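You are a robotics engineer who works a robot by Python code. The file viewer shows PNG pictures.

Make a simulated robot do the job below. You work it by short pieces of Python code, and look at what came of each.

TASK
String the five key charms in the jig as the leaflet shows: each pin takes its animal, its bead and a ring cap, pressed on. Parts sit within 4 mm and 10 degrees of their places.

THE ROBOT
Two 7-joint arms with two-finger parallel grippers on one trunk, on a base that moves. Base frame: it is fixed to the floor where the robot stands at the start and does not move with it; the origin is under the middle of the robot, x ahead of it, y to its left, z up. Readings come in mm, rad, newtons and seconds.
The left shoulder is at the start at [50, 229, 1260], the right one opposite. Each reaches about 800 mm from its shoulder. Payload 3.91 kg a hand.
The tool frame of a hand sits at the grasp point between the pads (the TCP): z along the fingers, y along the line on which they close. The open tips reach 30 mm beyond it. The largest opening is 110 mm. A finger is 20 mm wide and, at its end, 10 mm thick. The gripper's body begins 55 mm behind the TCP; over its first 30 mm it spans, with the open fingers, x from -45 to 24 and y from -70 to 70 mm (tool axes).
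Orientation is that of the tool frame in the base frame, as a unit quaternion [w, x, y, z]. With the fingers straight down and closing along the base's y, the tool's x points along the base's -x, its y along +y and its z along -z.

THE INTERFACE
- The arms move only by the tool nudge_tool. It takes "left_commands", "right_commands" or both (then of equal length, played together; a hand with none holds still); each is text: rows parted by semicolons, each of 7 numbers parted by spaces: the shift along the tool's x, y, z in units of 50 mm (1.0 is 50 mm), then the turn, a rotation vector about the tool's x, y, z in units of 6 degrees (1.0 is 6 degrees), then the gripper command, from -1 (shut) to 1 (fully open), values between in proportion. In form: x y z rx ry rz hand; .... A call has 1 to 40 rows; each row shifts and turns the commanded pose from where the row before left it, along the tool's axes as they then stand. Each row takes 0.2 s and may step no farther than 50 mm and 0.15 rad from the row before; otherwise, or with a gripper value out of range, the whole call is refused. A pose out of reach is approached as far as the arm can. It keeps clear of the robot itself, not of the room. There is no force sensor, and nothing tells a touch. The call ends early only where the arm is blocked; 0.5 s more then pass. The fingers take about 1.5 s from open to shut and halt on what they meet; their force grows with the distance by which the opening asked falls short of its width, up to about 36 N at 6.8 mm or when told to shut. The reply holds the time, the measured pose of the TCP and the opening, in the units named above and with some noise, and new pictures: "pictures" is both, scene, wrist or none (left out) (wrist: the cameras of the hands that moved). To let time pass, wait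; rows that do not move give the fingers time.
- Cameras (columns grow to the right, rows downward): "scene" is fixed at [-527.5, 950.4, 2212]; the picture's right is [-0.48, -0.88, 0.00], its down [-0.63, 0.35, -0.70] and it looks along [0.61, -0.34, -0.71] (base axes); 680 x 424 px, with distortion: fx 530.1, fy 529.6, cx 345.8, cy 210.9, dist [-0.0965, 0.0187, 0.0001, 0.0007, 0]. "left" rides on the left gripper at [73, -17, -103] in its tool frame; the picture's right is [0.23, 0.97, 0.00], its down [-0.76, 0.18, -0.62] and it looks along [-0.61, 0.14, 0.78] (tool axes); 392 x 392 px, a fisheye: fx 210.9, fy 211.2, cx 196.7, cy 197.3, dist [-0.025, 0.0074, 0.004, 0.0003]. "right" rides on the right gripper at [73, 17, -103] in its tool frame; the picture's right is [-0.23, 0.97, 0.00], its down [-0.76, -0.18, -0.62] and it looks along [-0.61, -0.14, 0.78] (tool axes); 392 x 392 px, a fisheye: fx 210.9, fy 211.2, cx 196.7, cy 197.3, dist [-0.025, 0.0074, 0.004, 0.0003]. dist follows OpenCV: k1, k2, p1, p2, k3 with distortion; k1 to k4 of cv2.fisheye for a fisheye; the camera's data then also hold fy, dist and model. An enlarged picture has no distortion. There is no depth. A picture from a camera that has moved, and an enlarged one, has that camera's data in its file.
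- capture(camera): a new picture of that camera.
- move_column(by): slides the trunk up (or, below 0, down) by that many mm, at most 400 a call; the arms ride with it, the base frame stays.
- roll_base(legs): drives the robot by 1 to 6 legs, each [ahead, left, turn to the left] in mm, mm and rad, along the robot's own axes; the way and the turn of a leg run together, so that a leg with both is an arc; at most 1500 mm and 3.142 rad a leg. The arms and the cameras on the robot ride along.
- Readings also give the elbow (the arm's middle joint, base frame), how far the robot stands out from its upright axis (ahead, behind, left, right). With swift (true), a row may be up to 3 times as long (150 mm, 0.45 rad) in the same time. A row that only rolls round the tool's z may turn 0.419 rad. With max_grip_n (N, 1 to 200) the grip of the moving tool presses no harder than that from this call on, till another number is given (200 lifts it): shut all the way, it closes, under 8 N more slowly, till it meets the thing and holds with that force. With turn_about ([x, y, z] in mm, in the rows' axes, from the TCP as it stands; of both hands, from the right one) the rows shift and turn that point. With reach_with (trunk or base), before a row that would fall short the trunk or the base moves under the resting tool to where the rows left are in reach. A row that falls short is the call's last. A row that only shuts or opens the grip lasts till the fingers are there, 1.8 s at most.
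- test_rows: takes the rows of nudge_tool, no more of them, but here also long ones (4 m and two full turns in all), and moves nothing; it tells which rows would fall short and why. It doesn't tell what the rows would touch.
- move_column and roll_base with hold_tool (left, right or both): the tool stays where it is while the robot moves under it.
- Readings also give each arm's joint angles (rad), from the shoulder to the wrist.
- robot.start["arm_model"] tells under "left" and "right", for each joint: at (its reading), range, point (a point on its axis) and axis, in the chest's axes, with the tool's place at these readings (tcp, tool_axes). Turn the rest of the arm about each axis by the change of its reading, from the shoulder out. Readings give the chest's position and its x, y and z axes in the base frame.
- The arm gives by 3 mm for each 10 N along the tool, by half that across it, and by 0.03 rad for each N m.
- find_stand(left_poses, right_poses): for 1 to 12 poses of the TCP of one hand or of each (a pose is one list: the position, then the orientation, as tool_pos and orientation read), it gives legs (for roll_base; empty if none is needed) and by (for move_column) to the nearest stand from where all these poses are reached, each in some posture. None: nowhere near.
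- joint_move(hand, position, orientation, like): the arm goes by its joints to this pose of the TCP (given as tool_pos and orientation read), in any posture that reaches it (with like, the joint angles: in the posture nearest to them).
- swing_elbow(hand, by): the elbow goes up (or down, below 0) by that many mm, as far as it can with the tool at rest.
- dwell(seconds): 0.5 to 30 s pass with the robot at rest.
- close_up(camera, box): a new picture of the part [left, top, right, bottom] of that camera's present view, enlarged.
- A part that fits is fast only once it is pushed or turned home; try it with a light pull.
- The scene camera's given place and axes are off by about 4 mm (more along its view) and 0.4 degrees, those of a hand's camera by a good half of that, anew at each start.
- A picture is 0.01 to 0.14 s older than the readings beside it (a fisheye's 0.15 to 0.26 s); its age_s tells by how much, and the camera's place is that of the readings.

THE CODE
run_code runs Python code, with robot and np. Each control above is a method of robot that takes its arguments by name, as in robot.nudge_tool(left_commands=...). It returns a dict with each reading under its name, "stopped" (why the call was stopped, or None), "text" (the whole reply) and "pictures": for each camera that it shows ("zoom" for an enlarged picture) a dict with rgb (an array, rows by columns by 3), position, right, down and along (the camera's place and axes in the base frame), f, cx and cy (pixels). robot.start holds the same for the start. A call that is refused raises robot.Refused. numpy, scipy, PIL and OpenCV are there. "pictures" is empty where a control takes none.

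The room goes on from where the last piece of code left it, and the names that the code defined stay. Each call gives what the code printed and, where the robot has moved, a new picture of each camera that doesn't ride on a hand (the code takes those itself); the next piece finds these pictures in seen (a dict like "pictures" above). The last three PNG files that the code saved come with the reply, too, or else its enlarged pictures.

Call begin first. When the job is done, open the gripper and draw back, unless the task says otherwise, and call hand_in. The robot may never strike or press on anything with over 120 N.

Request:
begin()

```text
The code runs in /workdir/runs/start0.
time: 0.0
left_tool_pos: [316.5, 371.8, 1008.0]
left_orientation: [0.0, 0.0, 1.0, 0.001]
left_gripper_width: 110.0
left_joint angles: [-0.11, 1.408, -0.031, 2.211, 1.356, -1.553, 0.637]
left_elbow: [64.2, 534.7, 1206.0]
right_tool_pos: [415.5, 19.0, 1062.3]
right_orientation: [0.0, 0.0, 1.0, 0.0]
right_gripper_width: 110.2
right_joint angles: [2.07, 0.047, -2.176, 1.653, -1.033, 1.025, -1.848]
right_elbow: [328.7, -227.1, 1397.2]
trunk travel left (down, up): [-480.0, 23.0]
robot x, y, heading: [0.2, 0.2, -0.003]
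stands out: [461.0, 295.0, 603.0, 295.0]
chest position: [1.0, 0.7, 1260.5]
chest axes: [[1.0, 0.0, 0.0], [0.0, 1.0, 0.0], [0.0, 0.0, 1.0]]
at 0 s; pictures: scene
```

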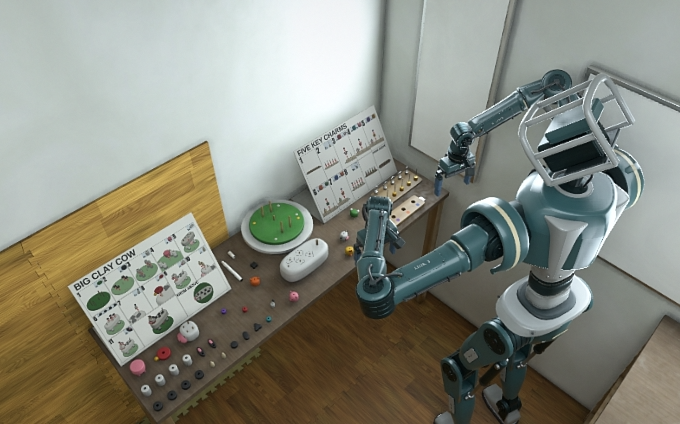

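```python
from PIL import Image
import cv2, json
print(robot.start.keys())
print(robot.start['arm_model'])
def save(p,name): Image.fromarray(p['rgb']).save(name)
r=robot.close_up(camera='scene',box=[285,100,405,225]); save(r['pictures']['zoom'],'z1.png')
print({k:v for k,v in r['pictures']['zoom'].items() if k!='rgb'}, r['pictures']['zoom']['rgb'].shape)
r=robot.close_up(camera='scene',box=[330,160,450,270]); save(r['pictures']['zoom'],'z2.png')
r=robot.capture(camera='right'); save(r['pictures']['right'],'z3.png')
print({k:v for k,v in r['pictures']['right'].items() if k!='rgb'})
```

```text
dict_keys(['stopped', 'text', 'time', 'left_tool_pos', 'left_orientation', 'left_gripper_width', 'left_joint angles', 'left_elbow', 'right_tool_pos', 'right_orientation', 'right_gripper_width', 'right_joint angles', 'right_elbow', 'trunk travel left (down, up)', 'robot x, y, heading', 'stands out', 'chest position', 'chest axes', 'pictures', 'arm_model'])
{'left': {'at': [-0.11083, 1.40831, -0.03089, 2.21203, 1.35595, -1.55404, 0.63652], 'range': [[-1.15192, 2.96706], [-0.40143, 2.56563], [-2.56563, 2.56563], [0.03491, 2.51327], [-2.86234, 2.86234], [-2.00713, 2.00713], [-3.00197, 3.00197]], 'point': [[50.0, 164.6, 0.0], [50.0, 229.0, 0.0], [48.3, 320.8, -15.0], [64.3, 534.8, -52.7], [153.0, 493.5, -58.5], [317.0, 372.3, -61.9], [317.0, 372.3, -116.9]], 'axis': [[0.0, -1.0, 0.0], [0.9939, 0.0, -0.1105], [0.0179, -0.9868, 0.1608], [-0.1398, -0.1618, -0.9769], [-0.8041, 0.5943, 0.0166], [-0.5944, -0.8042, 0.0], [-0.0001, 0.0, 1.0]], 'slides': [False, False, False, False, False, False, False], 'tcp': [317.0, 372.3, -251.9], 'tool_axes': [[-1.0, -0.0001, -0.0001], [-0.0001, 1.0, 0.0], [0.0001, 0.0, -1.0]]}, 'right': {'at': [2.07031, 0.04643, -2.17677, 1.65265, -1.03323, 1.02486, -1.84778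], 'range': [[-1.15192, 2.96706], [-0.40143, 2.56563], [-2.56563, 2.56563], [0.03491, 2.51327], [-2.86234, 2.86234], [-2.00713, 2.00713], [-3.00197, 3.00197]], 'point': [[50.0, -164.6, 0.0], [50.0, -229.0, 0.0], [131.5, -233.3, 44.5], [328.0, -227.0, 138.7], [368.4, -147.6, 97.6], [416.0, 20.1, -8.3], [416.0, 20.1, -63.3]], 'axis': [[0.0, -1.0, 0.0], [0.479, 0.0, -0.8778], [0.8769, -0.0464, 0.4785], [-0.3706, 0.5689, 0.7342], [0.2336, 0.8221, -0.5192], [-0.9619, 0.2733, 0.0], [0.0, 0.0, -1.0]], 'slides': [False, False, False, False, False, False, False], 'tcp': [416.0, 20.1, -198.3], 'tool_axes': [[-1.0, 0.0, 0.0], [0.0, 1.0, 0.0], [0.0, 0.0, -1.0]]}}
{'position': array([-527.5,  950.4, 2212. ]), 'right': array([-0.4839, -0.8751,  0.    ]), 'down': array([-0.6255,  0.3459, -0.6994]), 'along': array([ 0.6121, -0.3385, -0.7147]), 'f': 1783.5, 'cx': 342.7, 'cy': 375.6, 'age_s': 0.052} (423, 680, 3)
{'position': array([ 341.4,   39.2, 1165.1]), 'right': array([ 2.281e-01,  9.737e-01, -8.000e-04]), 'down': array([ 0.7613, -0.1779,  0.6236]), 'along': array([ 0.607 , -0.1429, -0.7818]), 'f': 210.9, 'cx': 196.7, 'cy': 197.3, 'fy': 211.2, 'dist': array([-0.025 ,  0.0074,  0.004 ,  0.0003]), 'model': 'fisheye', 'age_s': 0.223}
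at 0 s; pictures: z1.png, z2.png, z3.png
```

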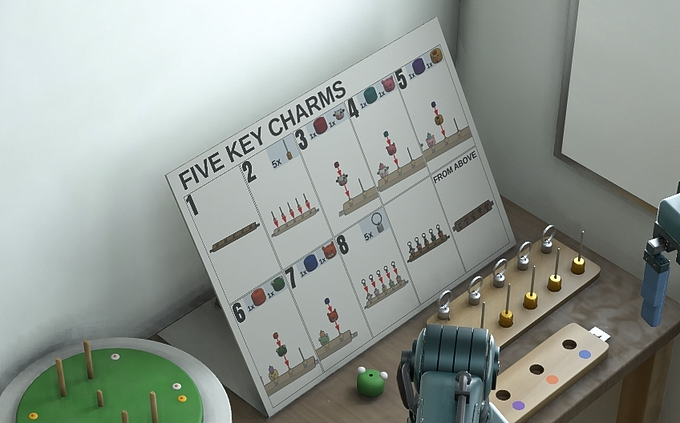

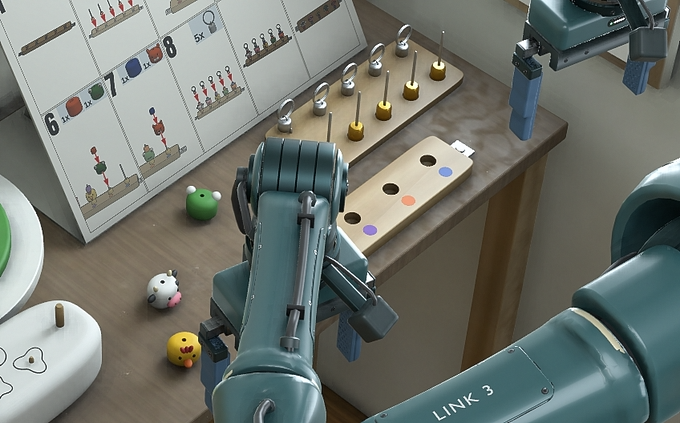

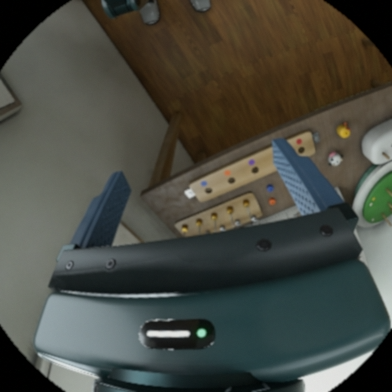

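```python
r=robot.capture(camera='left'); save(r['pictures']['left'],'z3.png')
r=robot.close_up(camera='scene',box=[310,110,390,165]); save(r['pictures']['zoom'],'z1.png')
r=robot.close_up(camera='scene',box=[305,150,400,220]); save(r['pictures']['zoom'],'z2.png')
```

```text
at 0 s; pictures: z3.png, z1.png, z2.png
```

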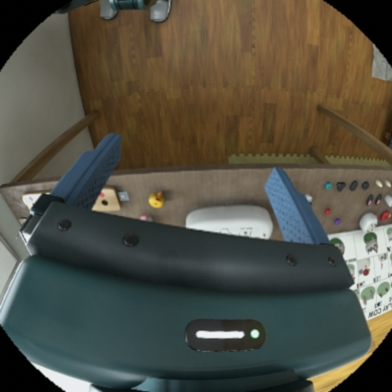

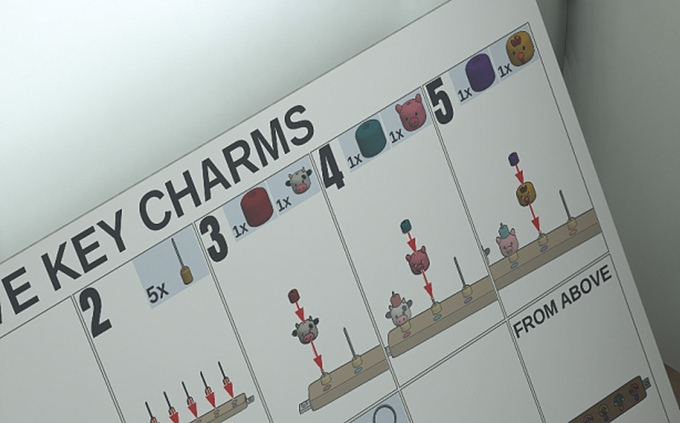

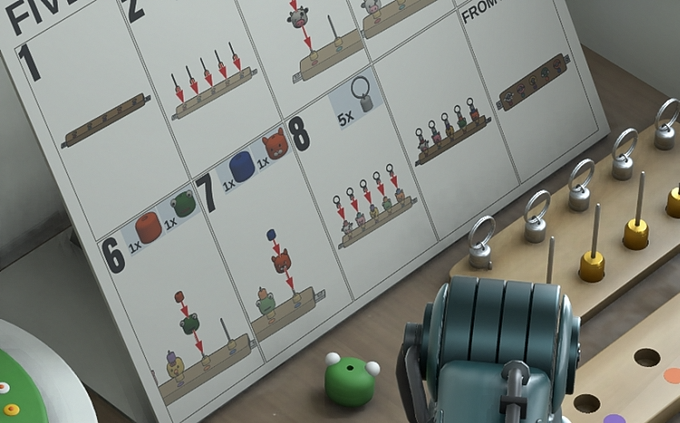

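```python
from scipy.spatial.transform import Rotation as Rot
def Rq(q): return Rot.from_quat([q[1],q[2],q[3],q[0]]).as_matrix()
def qR(R):
    q=Rot.from_matrix(R).as_quat(); return [q[3],q[0],q[1],q[2]]
def ray(p,uv):
    u,v=uv
    fx=p['f']; fy=p.get('fy',fx)
    if 'dist' in p and p['dist'] is not None and np.any(np.array(p['dist'])!=0):
        K=np.array([[fx,0,p['cx']],[0,fy,p['cy']],[0,0,1.]])
        pt=np.array([[[u,v]]],float)
        if p.get('model')=='fisheye': x,y=cv2.fisheye.undistortPoints(pt,K,np.array(p['dist'],float))[0,0]
        else: x,y=cv2.undistortPoints(pt,K,np.array(p['dist'],float))[0,0]
    else: x,y=(u-p['cx'])/fx,(v-p['cy'])/fy
    d=x*np.array(p['right'])+y*np.array(p['down'])+np.array(p['along'])
    return np.array(p['position'],float), d/np.linalg.norm(d)
def proj(p,X):
    X=np.atleast_2d(np.array(X,float))-p['position']
    c=np.stack([X@p['right'],X@p['down'],X@p['along']],1)
    fx=p['f']; fy=p.get('fy',fx)
    K=np.array([[fx,0,p['cx']],[0,fy,p['cy']],[0,0,1.]])
    if 'dist' in p and p['dist'] is not None and np.any(np.array(p['dist'])!=0):
        if p.get('model')=='fisheye': return cv2.fisheye.projectPoints(c[None],np.zeros(3),np.zeros(3),K,np.array(p['dist'],float))[0][0]
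        return cv2.projectPoints(c,np.zeros(3),np.zeros(3),K,np.array(p['dist'],float))[0][:,0]
    return np.stack([c[:,0]/c[:,2]*fx+p['cx'],c[:,1]/c[:,2]*fy+p['cy']],1)
def onz(p,uv,z):
    o,d=ray(p,uv); return o+d*(z-o[2])/d[2]
def tri(obs):
    A=np.zeros((3,3));b=np.zeros(3); rs=[ray(p,uv) for p,uv in obs]
    for o,d in rs:
        M=np.eye(3)-np.outer(d,d);A+=M;b+=M@o
    X=np.linalg.solve(A,b)
    return X,[round(float(np.linalg.norm(np.cross(X-o,d))),2) for o,d in rs]
np.set_printoptions(precision=2,suppress=True,linewidth=150)
sc=robot.capture(camera='scene')['pictures']['scene']
pr=robot.capture(camera='right')['pictures']['right']
pl=robot.capture(camera='left')['pictures']['left']
zz=robot.close_up(camera='scene',box=[330,160,450,270])['pictures']['zoom']
print('chick',tri([(zz,(183,350)),(pr,(343,130)),(pl,(156,200))]))
print('cow',tri([(zz,(163,291)),(pr,(335,159))]))
print('blue dot',tri([(zz,(445,172)),(pr,(206,183))]))
print('corner',tri([(zz,(567,123)),(pr,(141,193))]))
print(robot.capture(camera='left').keys())
```

```text
chick (array([535.55, 342.61, 764.21]), [7.91, 2.61, 9.68])
cow (array([610.41, 330.15, 761.51]), [3.09, 3.09])
blue dot (array([623.48,  -5.43, 748.63]), [3.03, 3.03])
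corner (array([ 658.17, -199.33,  693.73]), [2.57, 2.57])
dict_keys(['stopped', 'text', 'taken', 'pictures'])
at 0 s; pictures: 011_zoom.png
```

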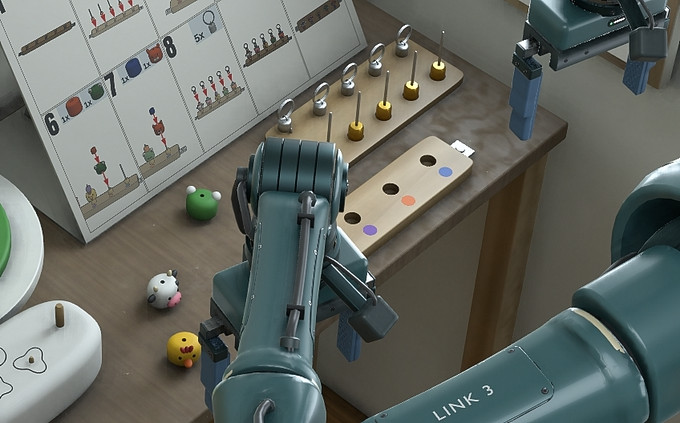

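```python
S={}   # last readings
def upd(r):
    for k,v in r.items():
        if k not in('pictures','text'): S[k]=v
    return r
upd(robot.start)
CMD={h:[np.array(S[h+'_tool_pos'],float),Rq(S[h+'_orientation'])] for h in('left','right')}
GR={'left':1.0,'right':1.0}
def meas(h): return np.array(S[h+'_tool_pos'],float),Rq(S[h+'_orientation'])
def resync(h): CMD[h]=list(meas(h))
def Rz(deg): return Rot.from_euler('z',deg,degrees=True).as_matrix()
RD=np.diag([-1.,1,-1])
def Rtool(yaw=0,pitch=0,roll=0):
    # fingers down, yaw about base z; pitch>0 tips the fingers forward (away from the camera side)
    return Rz(yaw)@Rot.from_euler('y',-pitch,degrees=True).as_matrix()@Rot.from_euler('x',roll,degrees=True).as_matrix()@RD
def mkrows(p0,R0,p1,R1,g,step=30,astep=0.12,n=None):
    rv=Rot.from_matrix(R0.T@R1).as_rotvec()
    if n is None: n=int(max(1,np.ceil(np.linalg.norm(p1-p0)/step),np.ceil(np.linalg.norm(rv)/astep)))
    rows=[];R=R0.copy()
    for i in range(n):
        d=R.T@((p1-p0)/n)
        rows.append(list(d/50)+list(np.degrees(rv/n)/6)+[g])
        R=R@Rot.from_rotvec(rv/n).as_matrix()
    return rows
def fmt(rows): return '; '.join(' '.join('%.5f'%x for x in r) for r in rows)
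def g_of(w): return float(np.clip(w/55.-1,-1,1))
def status(h,r=None):
    p,R=meas(h); e=np.degrees(Rot.from_matrix(R@CMD[h][1].T).as_rotvec())
    print(h,'t=%.1f'%S['time'],'pos',p,'err',p-CMD[h][0],'rot err',e,'w',S[h+'_gripper_width'],'stop',S['stopped'])
def go(h,p=None,R=None,w=None,step=30,astep=0.12,n=None,hold=0,quiet=False,**kw):
    p0,R0=CMD[h]
    p1=p0.copy() if p is None else np.array(p,float); R1=R0 if R is None else R
    if w is not None: GR[h]=g_of(w)
    rows=mkrows(p0,R0,p1,R1,GR[h],step,astep,n)+[[0]*6+[GR[h]]]*hold
    for i in range(0,len(rows),40):
        r=upd(robot.nudge_tool(**{h+'_commands':fmt(rows[i:i+40])},**kw))
        if r['stopped']: break
    CMD[h]=[p1,R1]
    if not quiet or r['stopped']: status(h)
    if r['stopped']: print(r['text']); resync(h)
    return r
def test(h,p,R):
    p0,R0=CMD[h]
    r=robot.test_rows(**{h+'_commands':fmt(mkrows(p0,R0,np.array(p,float),R,GR[h],45,0.14))}); print(r['text'])
def cap(c,name=None):
    p=robot.capture(camera=c)['pictures'][c]
    if name: save(p,name)
    return p
def zoom(c,box,name=None):
    p=robot.close_up(camera=c,box=[int(round(b)) for b in box])['pictures']['zoom']
    if name: save(p,name)
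    return p
test('right',[560,100,1000],Rtool(13))
test('right',[600,100,780],Rtool(13))
print(robot.find_stand(right_poses=[[600,0,780]+qR(Rtool(13)),[540,340,770]+qR(Rtool(13)),[740,20,800]+qR(Rtool(13)),[680,330,770]+qR(Rtool(13))])['text'])
```

```text
every row is in reach
right hand would fall short: row 6, 7, 8 (row 6: joint 2 at its end (1 is at the shoulder); short by 21.0 mm and 0.017 rad; no clear posture reaches the last pose from here; it does with the base 71.0 mm ahead and 71.0 to the left and the trunk moved by -150.0; with reach_with the robot looks for a place from which the rows are in reach)
legs: [[300.0, 225.0, 0.0]]
by: -200.0
at 0 s; pictures: scene
```

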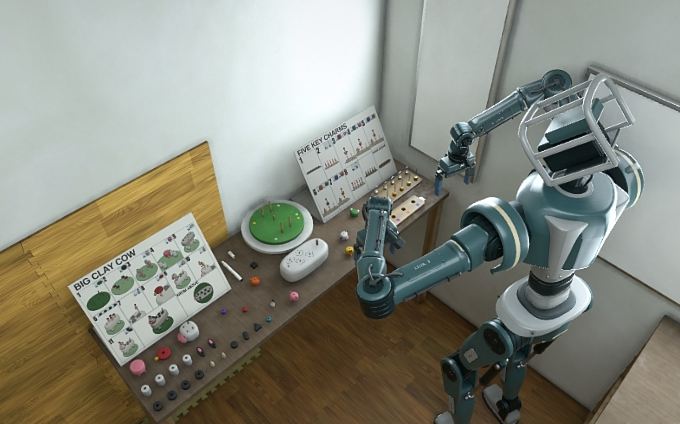

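```python
go('left',[200,520,900])
go('right',[520,80,1030],Rtool(13,20))
p=cap('right','z1.png')
```

```text
left t=2.2 pos [197.2 520.2 903. ] err [-2.8  0.2  3. ] rot err [-0.11 -0.11 -0.  ] w 110.0 stop None
right t=3.7 pos [ 521.4   79.1 1027.6] err [ 1.4 -0.9 -2.4] rot err [-0.18  0.16 -0.2 ] w 110.2 stop None
at 4 s; pictures: scene, z1.png
```

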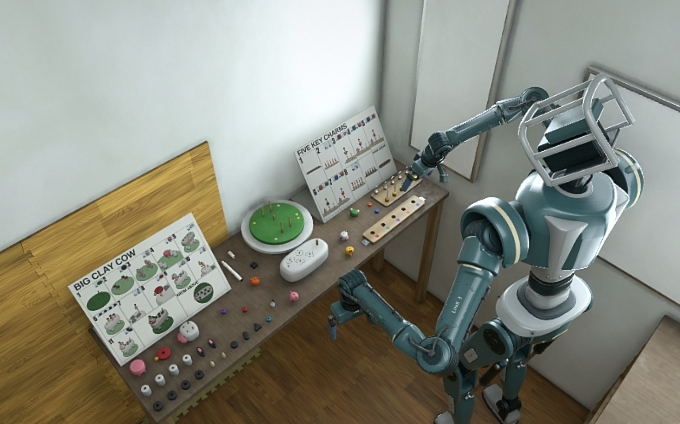

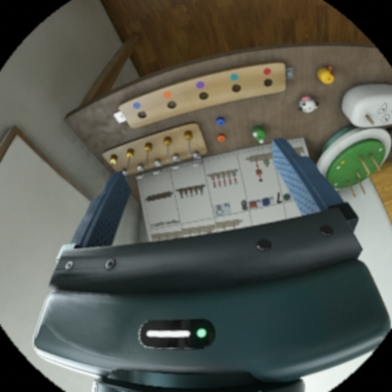

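```python
r=upd(robot.dwell(seconds=0.5)); status('left'); status('right'); print(r['text'])
zA=zoom('scene',[325,170,445,265],'z1.png')
zB=zoom('scene',[205,240,325,345],'z2.png')
zC=zoom('scene',[120,310,260,420],'z3.png')
```

```text
left t=4.2 pos [197.5 520.  903.1] err [-2.5  0.   3.1] rot err [0. 0. 0.] w 110.0 stop None
right t=4.2 pos [ 521.2   78.7 1027.7] err [ 1.2 -1.3 -2.3] rot err [-0.16  0.05 -0.2 ] w 110.2 stop None
time: 4.2
left_tool_pos: [197.5, 520.0, 903.1]
left_orientation: [0.0, 0.0, 1.0, 0.001]
left_gripper_width: 110.0
left_joint angles: [-0.852, 0.796, 0.742, 1.986, 1.028, -1.541, -0.145]
left_elbow: [-94.3, 456.8, 1110.1]
right_tool_pos: [521.2, 78.7, 1027.7]
right_orientation: [0.172, -0.11, 0.979, 0.018]
right_gripper_width: 110.2
right_joint angles: [1.897, -0.124, -2.206, 1.326, -1.393, 0.881, -1.958]
right_elbow: [345.7, -175.5, 1347.7]
trunk travel left (down, up): [-480.0, 23.0]
robot x, y, heading: [0.2, 0.2, -0.003]
stands out: [553.0, 295.0, 590.0, 295.0]
chest position: [0.9, 0.7, 1260.3]
chest axes: [[1.0, 0.0, 0.0001], [0.0, 1.0, 0.0], [-0.0001, 0.0, 1.0]]
at 4 s; pictures: scene, z1.png, z2.png, z3.png
```

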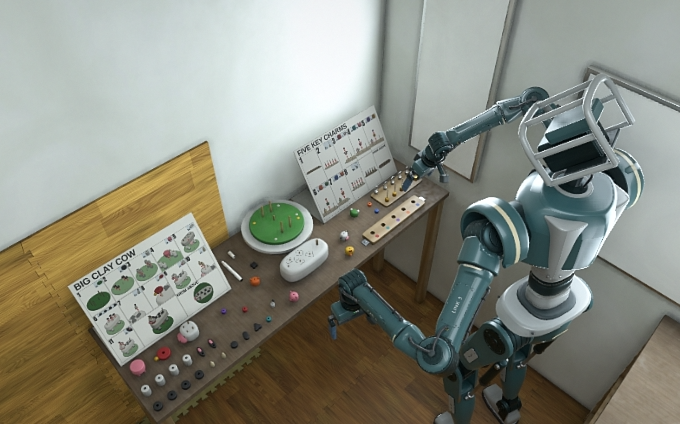

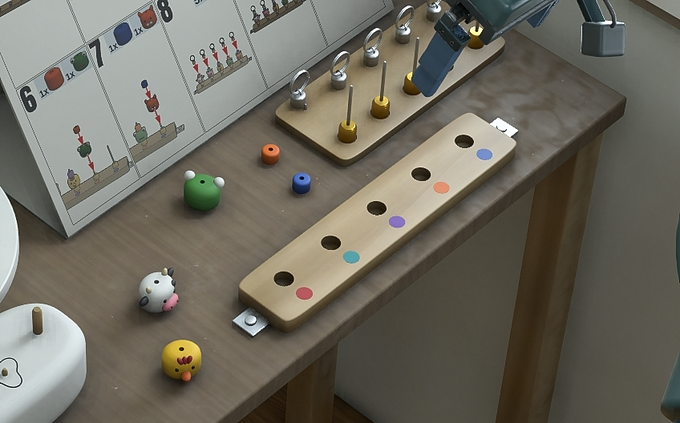

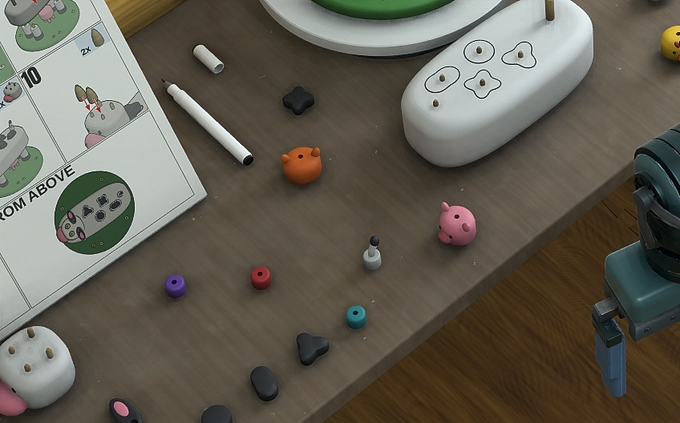

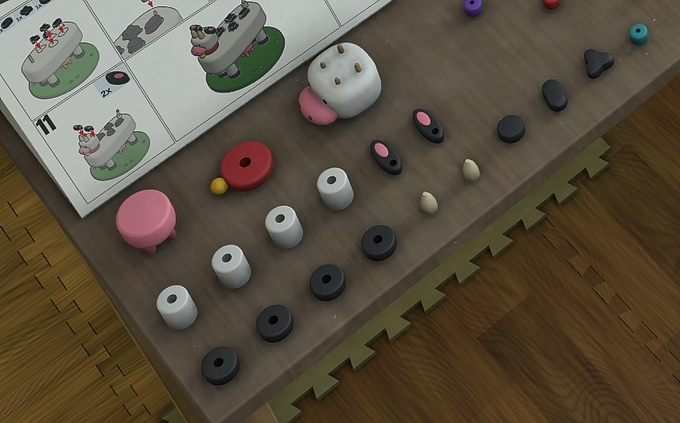

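```python
for nm,uv,z in [('h1',(283,279),765),('h2',(331,243),765),('h3',(377,208),765),('h4',(421,174),765),('h5',(464,141),765),('frog',(203,192),765),('cow',(158,293),765),('chick',(181,360),765),('ob',(270,154),757),('bb',(302,183),757),('pin1',(347,131),770),('cap1',(299,101),770),('leafL',(68,237),750),('edge',(220,421),750),('corner',(626,98),750)]:
    print(nm,onz(zA,uv,z))
for nm,uv,z in [('fox',(302,165),765),('pig',(457,225),765),('purple',(176,286),757),('red',(261,278),757),('teal',(356,317),757),('tail',(372,260),757)]:
    print(nm,onz(zB,uv,z))
go('right',[560,100,1000],Rtool(13,50))
p=cap('right','z1.png')
```

```text
h1 [566.42 233.99 765.  ]
h2 [581.8  177.82 765.  ]
h3 [597.46 122.11 765.  ]
h4 [613.41  66.95 765.  ]
h5 [629.2   11.67 765.  ]
frog [685.66 242.38 765.  ]
cow [602.88 331.96 765.  ]
chick [531.05 350.45 765.  ]
ob [704.31 164.23 757.  ]
bb [660.36 158.17 757.  ]
pin1 [685.19  97.62 770.  ]
cap1 [738.12 114.68 770.  ]
leafL [707.41 361.8  750.  ]
edge [472.23 347.91 750.  ]
corner [ 616.45 -156.79  750.  ]
fox [568.14 696.94 765.  ]
pig [448.05 607.45 765.  ]
purple [509.84 831.88 757.  ]
red [483.51 768.3  757.  ]
teal [411.44 714.86 757.  ]
tail [455.7  681.71 757.  ]
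right t=5.5 pos [560.2 100.  997.2] err [ 0.2  0.  -2.8] rot err [-0.05 -0.14 -0.36] w 110.2 stop None
at 6 s; pictures: scene, z1.png
```

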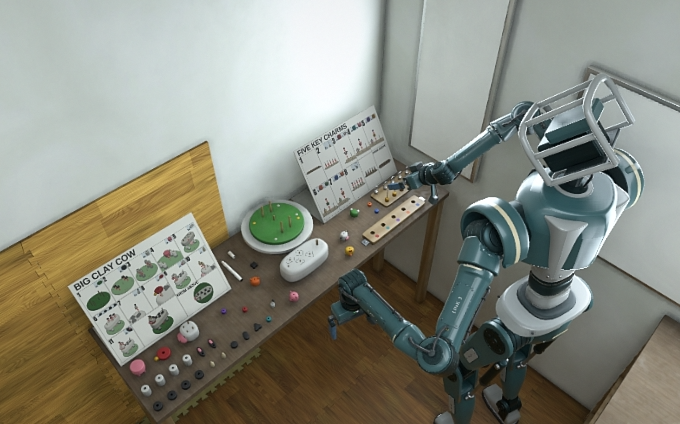

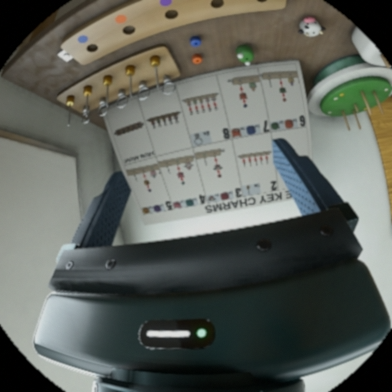

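```python
def zoomr(c,box,name):
    p=zoom(c,box); Image.fromarray(p['rgb'][::-1,::-1]).resize((784,784),Image.LANCZOS).save(name); return p
a=zoomr('right',[108,95,188,160],'z1.png')
a=zoomr('right',[160,85,228,150],'z2.png')
a=zoomr('right',[120,140,230,220],'z3.png')
print(a['rgb'].shape)
```

```text
(392, 392, 3)
at 6 s; pictures: z1.png, z2.png, z3.png
```

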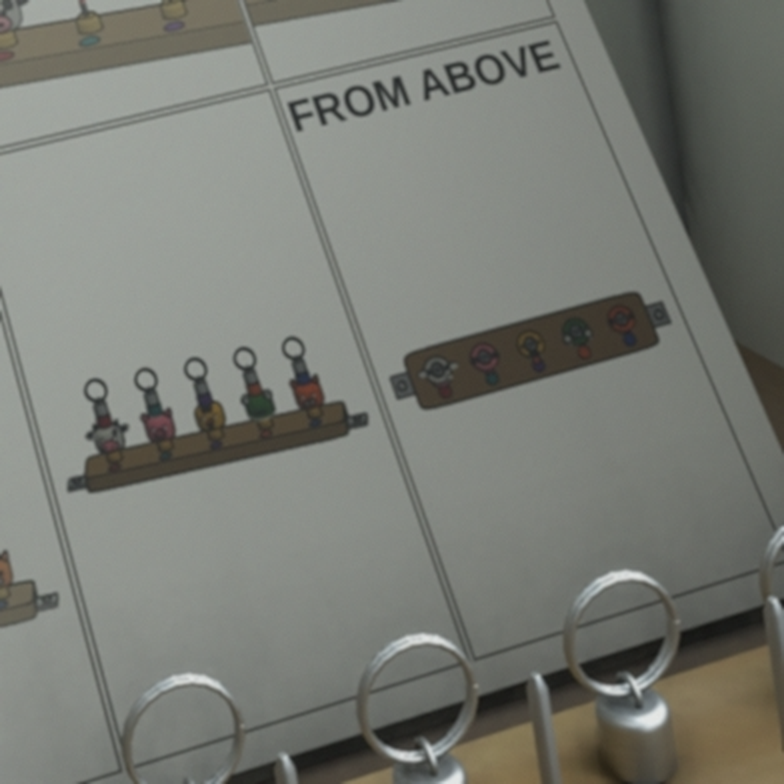

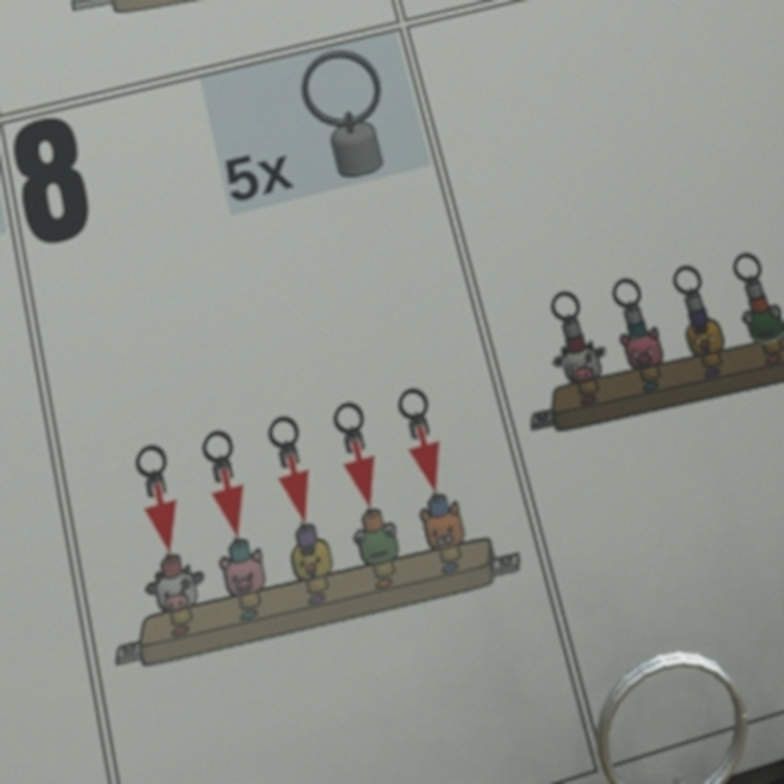

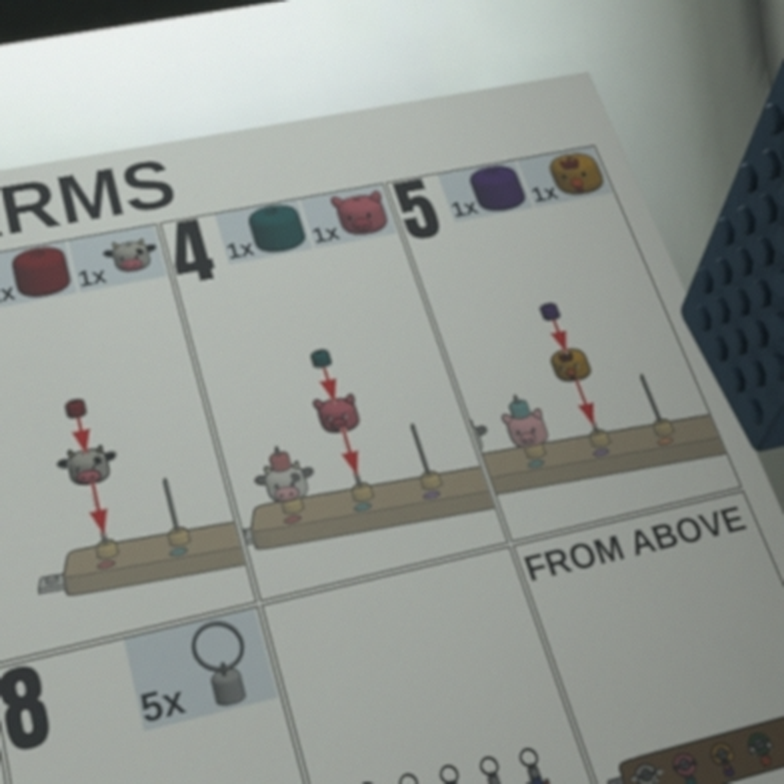

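```python
go('right',[380,-150,1100],Rtool(0))
go('left',[330,330,1100],Rtool(0))
print(S['stands out'])
TH=15.8
def T(n,u,z): 
    c,s=np.cos(np.radians(TH)),np.sin(np.radians(TH)); return np.array([c*n-s*u,s*n+c*u,z])
def iT(p):
    c,s=np.cos(np.radians(TH)),np.sin(np.radians(TH)); p=np.array(p); return np.array([c*p[0]+s*p[1],-s*p[0]+c*p[1],p[2]])
r=upd(robot.roll_base(legs=[[0,0,np.radians(TH)],[200,140,0]])); print(r['text'])
resync('left');resync('right')
```

```text
right t=6.9 pos [ 503.2   27.6 1029.2] err [123.2 177.6 -70.8] rot err [  4.19 -34.47   8.27] w 110.2 stop stopped in row 5 (right hand): the arm was blocked; the commanded pose is now the measured one
time: 6.9
left_tool_pos: [197.0, 520.6, 902.6]
left_orientation: [0.0, 0.0, 1.0, 0.0]
left_gripper_width: 110.0
left_joint angles: [-0.848, 0.792, 0.742, 1.984, 1.025, -1.543, -0.147]
left_elbow: [-95.6, 458.8, 1111.0]
right_tool_pos: [503.2, 27.6, 1029.2]
right_orientation: [0.296, -0.071, 0.952, 0.036]
right_gripper_width: 110.2
right_joint angles: [1.881, 0.103, -2.162, 1.728, -2.044, 0.93, -1.401]
right_elbow: [350.2, -246.2, 1344.6]
right joints allow a turn about the tool's z of: [5.236, -1.745]
trunk travel left (down, up): [-480.0, 23.0]
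robot x, y, heading: [0.2, 0.2, -0.003]
stands out: [538.0, 295.0, 591.0, 304.0]
chest position: [-0.3, 0.5, 1259.1]
chest axes: [[1.0, 0.0, 0.0007], [0.0, 1.0, -0.001], [-0.0007, 0.001, 1.0]]
stopped in row 5 (right hand): the arm was blocked; the commanded pose is now the measured one
left t=9.5 pos [ 324.7  331.2 1102.7] err [-5.3  1.2  2.7] rot err [0.23 0.11 0.11] w 110.0 stop None
[538.0, 295.0, 599.0, 304.0]
time: 12.7
left_tool_pos: [381.3, 601.6, 1101.9]
left_orientation: [0.0, -0.137, 0.991, -0.001]
left_gripper_width: 110.0
left_joint angles: [-0.452, 1.801, 0.48, 2.264, 1.742, -1.454, 0.787]
left_elbow: [110.8, 728.9, 1325.0]
right_tool_pos: [636.5, 355.8, 1027.5]
right_orientation: [0.288, -0.201, 0.933, 0.076]
right_gripper_width: 110.2
right_joint angles: [1.881, 0.105, -2.162, 1.73, -2.044, 0.93, -1.401]
right_elbow: [561.9, 51.4, 1346.3]
trunk travel left (down, up): [-480.0, 23.0]
robot x, y, heading: [160.5, 195.6, 0.28]
stands out: [539.0, 295.0, 599.0, 305.0]
chest position: [158.7, 193.5, 1259.8]
chest axes: [[0.9621, 0.2726, -0.0003], [-0.2726, 0.9621, -0.0003], [0.0002, 0.0004, 1.0]]
at 13 s; pictures: scene
```

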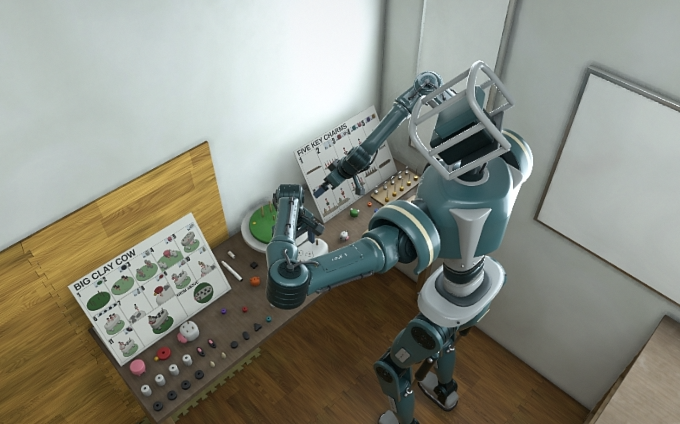

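```python
sc=seen['scene']
for uv in [(440,298),(530,365),(580,405)]: print('floor/wall',iT(onz(sc,uv,0)))
print('elbow then',iT([350,-246,1345]),'before',iT([328.7,-227,1397]), 'elbow now',iT(S['right_elbow']))
print(iT(S['chest position']),iT(S['right_tool_pos']),iT(S['left_tool_pos']))
a=zoom('scene',[380,60,600,330],'z1.png')
```

```text
floor/wall [ 516.12 -369.9     0.  ]
floor/wall [ -16.27 -368.25    0.  ]
floor/wall [-284.6  -355.45    0.  ]
elbow then [ 269.8 -332.  1345. ] before [ 254.47 -307.92 1397.  ] elbow now [ 554.67 -103.54 1346.3 ]
[ 205.39  142.98 1259.8 ] [ 709.33  169.05 1027.5 ] [ 530.7   475.05 1101.9 ]
at 13 s; pictures: z1.png
```

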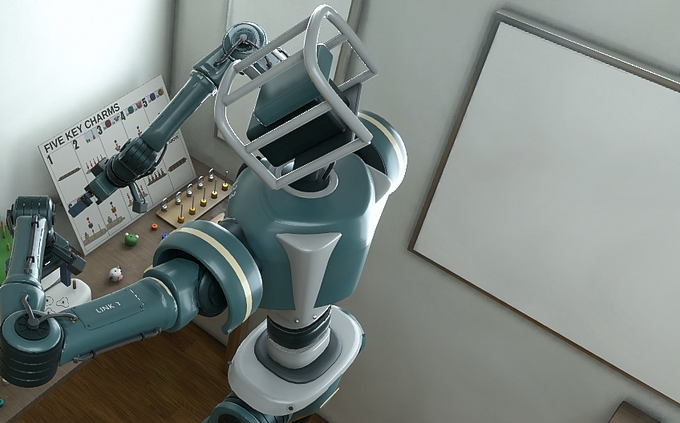

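```python
class Blocked(Exception): pass
def status(h,r=None):
    p,R=meas(h); e=np.degrees(Rot.from_matrix(R@CMD[h][1].T).as_rotvec())
    print(h,'t=%.1f'%S['time'],'T-pos',iT(p),'err',iT(p-CMD[h][0]),'rot',e,'w',S[h+'_gripper_width'],'elb',iT(S[h+'_elbow']).round(),'stop',S['stopped'])
def go(h,p=None,R=None,w=None,step=30,astep=0.12,n=None,hold=0,quiet=False,**kw):
    p0,R0=CMD[h]
    p1=p0.copy() if p is None else np.array(p,float); R1=R0 if R is None else R
    if w is not None: GR[h]=g_of(w)
    rows=mkrows(p0,R0,p1,R1,GR[h],step,astep,n)+[[0]*6+[GR[h]]]*hold
    for i in range(0,len(rows),40):
        r=upd(robot.nudge_tool(**{h+'_commands':fmt(rows[i:i+40])},**kw))
        if r['stopped']: break
    CMD[h]=[p1,R1]
    if not quiet or r['stopped']: status(h)
    if r['stopped']:
        resync(h); raise Blocked(r['stopped'])
    return r
def RT(yaw=0,pitch=0,roll=0): return Rtool(TH+yaw,pitch,roll)
r=upd(robot.roll_base(legs=[[20,90,0]])); resync('left');resync('right')
print(iT(S['chest position']),S['robot x, y, heading'],S['stopped'])
go('right',T(640,150,1120),RT(0,20))
print(S['right_joint angles'])
```

```text
[ 225.08  230.94 1260.  ] [156.4, 288.3, 0.276] None
right t=16.2 T-pos [ 638.1   150.55 1119.6 ] err [-1.9   0.55 -0.4 ] rot [ 0.05 -0.23 -0.04] w 110.2 elb [ 514. -122. 1413.] stop None
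[2.178, 0.464, -2.072, 2.117, -1.569, 1.124, -1.548]
at 16 s; pictures: scene
```

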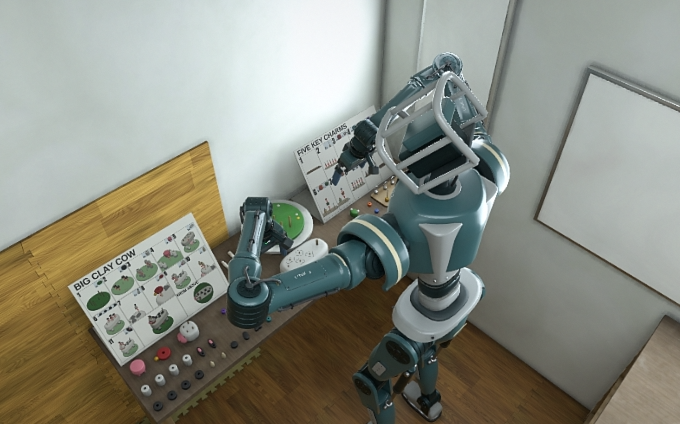

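```python
r=upd(robot.move_column(by=-90)); print(S['stopped'],S['stands out'],iT(S['chest position']))
r=upd(robot.move_column(by=-80)); print(S['stopped'],S['stands out'],iT(S['chest position']))
resync('left');resync('right'); status('left'); status('right')
for nm,p,R in [('h5',T(608,-160,800),RT(0)),('h1',T(608,71,800),RT(0)),('pin5',T(686,-250,800),RT(0)),('cap5+',T(741,-250,800),RT(90)),('cap5-',T(741,-250,800),RT(-90)),('cap1+',T(741,-90,800),RT(90)),('cap1-',T(741,-90,800),RT(-90)),('h1+',T(608,71,860),RT(90)),('h1-',T(608,71,860),RT(-90)),('chick',T(606,193,785),RT(0)),('frog',T(725,46,785),RT(0))]:
    print(nm,end=': '); test('right',p,R)
for nm,p,R in [('purple',T(717,661,780),RT(0)),('fox',T(736,516,785),RT(0)),('drop',T(670,155,785),RT(0))]:
    print(nm,end=': '); test('left',p,R)
```

```text
None [434.0, 295.0, 598.0, 420.0] [ 224.12  231.21 1169.1 ]
None [434.0, 295.0, 598.0, 419.0] [ 225.73  230.65 1089.3 ]
left t=19.4 T-pos [551.3  561.09 932.1 ] err [0. 0. 0.] rot [0. 0. 0.] w 110.0 elb [ 329.  760. 1152.] stop None
right t=19.4 T-pos [637.52 149.98 949.9 ] err [0. 0. 0.] rot [0. 0. 0.] w 110.2 elb [ 514. -123. 1245.] stop None
h5: every row is in reach
h1: every row is in reach
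pin5: every row is in reach
cap5+: right hand would fall short: row 6, 7, 8, 9, 10, 11, 12 (row 6: joint 7 at its end (1 is at the shoulder); short by 13.0 mm and 0.052 rad; another posture of the arm reaches the last pose; with reach_with the robot looks for a place from which the rows are in reach)
cap5-: every row is in reach
cap1+: right hand would fall short: row 7, 8, 9, 10, 11, 12 (row 7: joint 7 at its end (1 is at the shoulder); short by 9.0 mm and 0.052 rad; another posture of the arm reaches the last pose; with reach_with the robot looks for a place from which the rows are in reach)
cap1-: every row is in reach
h1+: right hand would fall short: row 10, 11, 12 (row 10: joint 7 at its end (1 is at the shoulder); short by 8.0 mm and 0.105 rad; another posture of the arm reaches the last pose; with reach_with the robot looks for a place from which the rows are in reach)
h1-: every row is in reach
chick: every row is in reach
frog: every row is in reach
purple: every row is in reach
fox: left hand would fall short: row 6 (row 6: joint 1, 2 at its end (1 is at the shoulder); short by 10.0 mm and 0.0 rad; another posture of the arm reaches the last pose; with reach_with the robot looks for a place from which the rows are in reach)
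drop: left hand would fall short: row 5, 6, 7, 8, 9, 10 (row 5: joint 1, 2 at its end (1 is at the shoulder); short by 3.0 mm and 0.0 rad; the last pose is in reach with the trunk moved by 100.0 mm; with reach_with the robot looks for a place from which the rows are in reach)
at 19 s; pictures: scene
```

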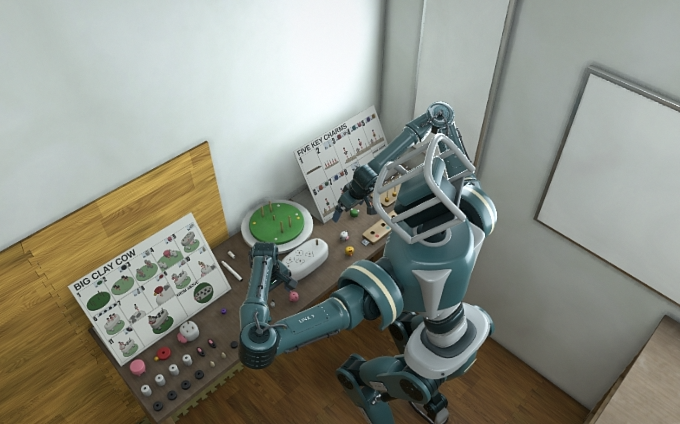

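```python
go('right',T(660,-60,900),RT(0,10))
P=[];
for i in range(6):
    upd(robot.dwell(seconds=0.5)); p=cap('right'); print(iT(S['right_tool_pos']),S['right_orientation'],iT(p['position']),np.round(p['along']*1000,1))
save(p,'z1.png')
def look(c,X,half=33,name=None,p=None,big=True):
    if p is None: p=cap(c)
    u,v=proj(p,X)[0]
    H,W=p['rgb'].shape[:2]
    u=np.clip(u,half,W-half); v=np.clip(v,half,H-half)
    z=zoom(c,[u-half,v-half,u+half,v+half])
    if name: 
        im=Image.fromarray(z['rgb'])
        if big: im=im.resize((im.width*2,im.height*2),Image.BICUBIC)
        im.save(name)
    return z
z=look('right',T(700,-110,780),50,'z2.png'); print({k:v for k,v in z.items() if k!='rgb'})
z=look('right',T(608,-100,765),50,'z3.png')
```

```text
right t=21.5 T-pos [661.1  -61.63 896.6 ] err [ 1.1  -1.63 -3.4 ] rot [-0.15  0.36 -0.11] w 110.2 elb [ 420. -264. 1156.] stop None
[660.93 -61.48 896.5 ] [0.084, -0.136, 0.987, 0.01] [569.81 -41.93 984.8 ] [ 741.5   59.4 -668.3]
[661.05 -61.41 896.6 ] [0.084, -0.136, 0.987, 0.01] [569.84 -41.84 984.9 ] [ 741.7   59.4 -668. ]
[661.05 -61.41 896.6 ] [0.084, -0.136, 0.987, 0.01] [569.84 -41.84 984.8 ] [ 741.7   59.4 -668. ]
[661.05 -61.41 896.6 ] [0.084, -0.136, 0.987, 0.01] [569.84 -41.84 984.8 ] [ 741.7   59.4 -668.1]
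[661.05 -61.41 896.6 ] [0.084, -0.136, 0.987, 0.01] [569.84 -41.84 984.8 ] [ 741.7   59.4 -668.1]
[661.05 -61.41 896.6 ] [0.084, -0.136, 0.987, 0.01] [569.84 -41.84 984.8 ] [ 741.7   59.4 -668.1]
{'position': array([559.7, 114.9, 984.8]), 'right': array([-0.05,  1.  ,  0.04]), 'down': array([0.67, 0.01, 0.74]), 'along': array([ 0.74,  0.06, -0.67]), 'f': 712.2, 'cx': 345.6, 'cy': 382.0, 'age_s': 0.212}
at 25 s; pictures: scene, z1.png, z2.png, z3.png
```

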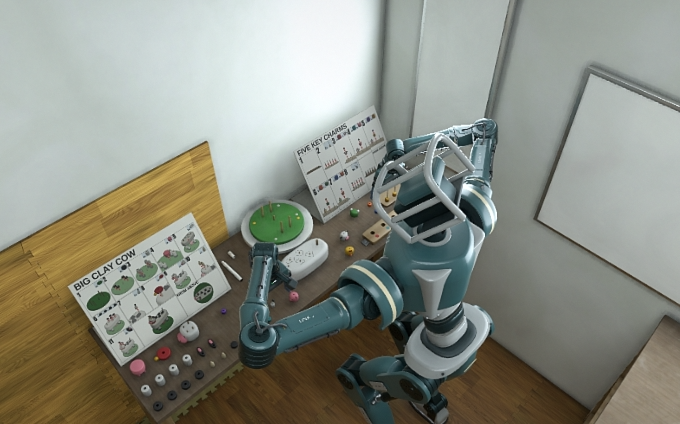

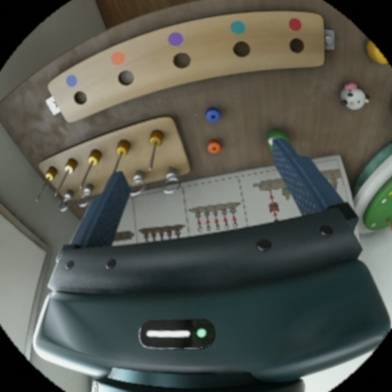

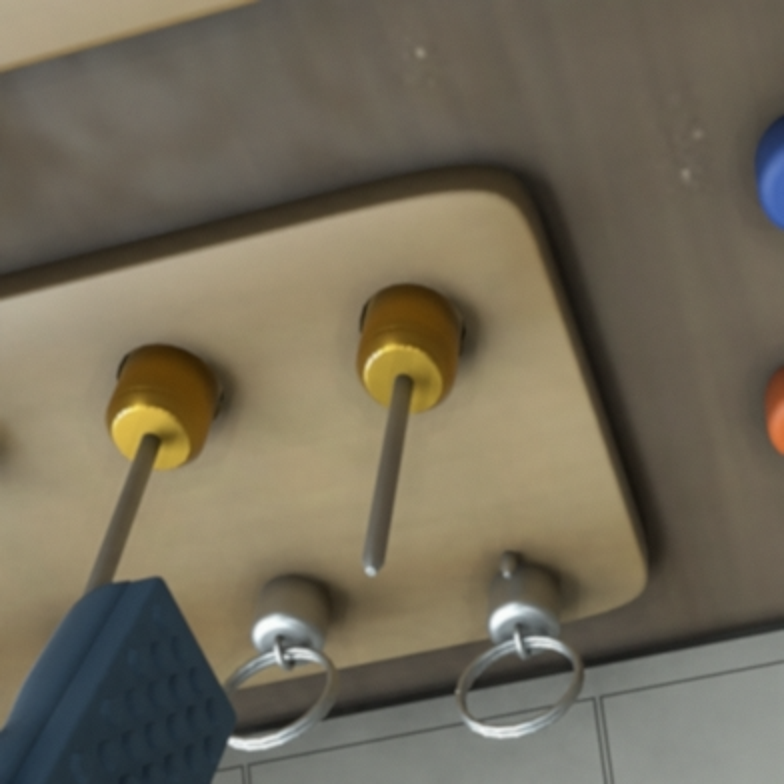

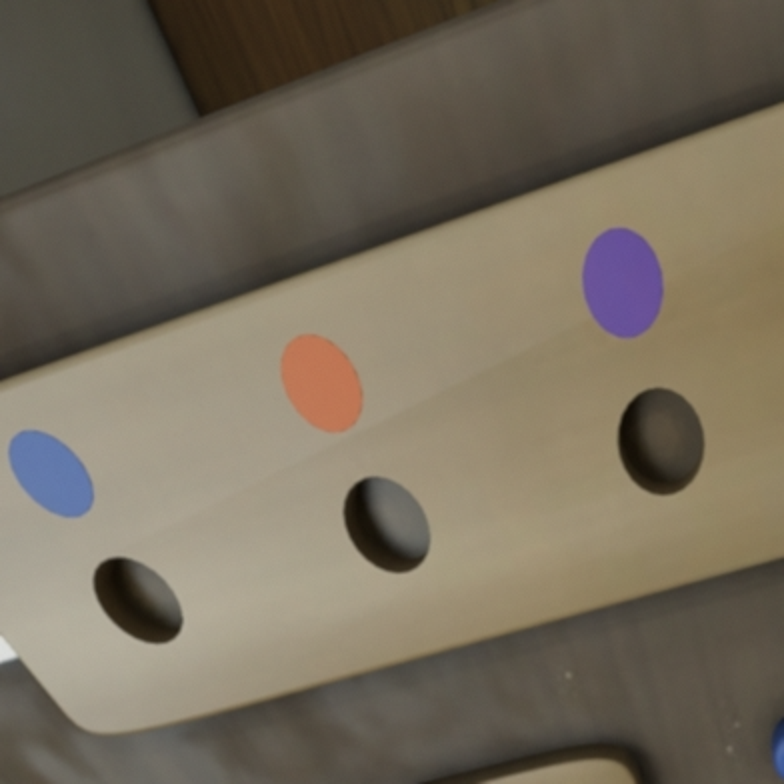

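```python
CAL={'right':np.zeros(6),'left':np.zeros(6)}
def corr(p,c,x=None):
    x=CAL[c] if x is None else x
    Rc=np.stack([p['right'],p['down'],p['along']],1)
    U,_,Vt=np.linalg.svd(Rc); Rc=U@Vt
    q=dict(p); q['position']=np.array(p['position'])+Rc@x[:3]
    R2=Rc@Rot.from_rotvec(np.radians(x[3:6])).as_matrix()
    q['right'],q['down'],q['along']=R2.T
    q['raw']=p
    return q
MT=Rz(TH)
def Ts(A): return np.asarray(A,float)@MT.T
def ortho(p,n,u,z,half=15,res=0.1):
    k=int(round(half/res)); g=np.arange(-k,k+1)*res
    NN,UU=np.meshgrid(n-g,u-g,indexing='ij')
    X=Ts(np.stack([NN.ravel(),UU.ravel(),np.full(NN.size,z)],1))
    uv=proj(p,X).reshape(len(g),len(g),2).astype(np.float32)
    return cv2.remap(p['rgb'],uv[...,0],uv[...,1],cv2.INTER_CUBIC),k
def blob(p,n,u,z,half=16,res=0.1,rad=7.5):
    im,k=ortho(p,n,u,z,half,res)
    lab=cv2.cvtColor(cv2.GaussianBlur(im,(0,0),1.5),cv2.COLOR_RGB2LAB).astype(float)
    c=np.median(lab[k-10:k+10,k-10:k+10].reshape(-1,3),0)
    ring=np.concatenate([lab[0],lab[-1],lab[:,0],lab[:,-1]]); b=np.median(ring,0)
    wgt=np.array([0.3,1,1]); d=(c-b)*wgt
    t=((lab-b)*wgt)@d/(d@d)
    m=(t>0.5).astype(np.uint8); nl,L=cv2.connectedComponents(m)
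    if L[k,k]==0: return None
    m=L==L[k,k]; ii,jj=np.nonzero(m)
    dia=2*np.sqrt(m.sum()/np.pi)*res
    rr=np.hypot(ii-ii.mean(),jj-jj.mean()).max()*res
    return np.array([n-(ii.mean()-k)*res,u-(jj.mean()-k)*res,z]),dia,2*rr/dia
p=cap('right')
dots=[iT(onz(p,uv,765)) for uv in [(295,24),(237,27),(176,39),(118,58),(71,81)]]
ims=[]
for d in dots:
    z=look('right',T(*d),33,p=p); print(d,blob(z,*d)); ims.append(ortho(z,*d,16)[0])
Image.fromarray(np.hstack(ims)).save('z1.png')
```

```text
[582.87  64.59 765.  ] (array([583.24,  64.59, 765.  ]), np.float64(14.478472248313949), np.float64(1.0102651566987177))
[583.13   2.73 765.  ] (array([583.5 ,   3.43, 765.  ]), np.float64(14.761942557855424), np.float64(1.0052363964644175))
[583.87 -57.42 765.  ] (array([583.71, -57.88, 765.  ]), np.float64(14.684978096401592), np.float64(1.0017659023413994))
[ 583.62 -118.83  765.  ] (array([ 583.86, -119.17,  765.  ]), np.float64(14.738204311645934), np.float64(1.0061886382051712))
[ 584.19 -181.06  765.  ] (array([ 583.97, -180.55,  765.  ]), np.float64(14.700576448830134), np.float64(1.0039725252133613))
at 25 s; pictures: z1.png
```

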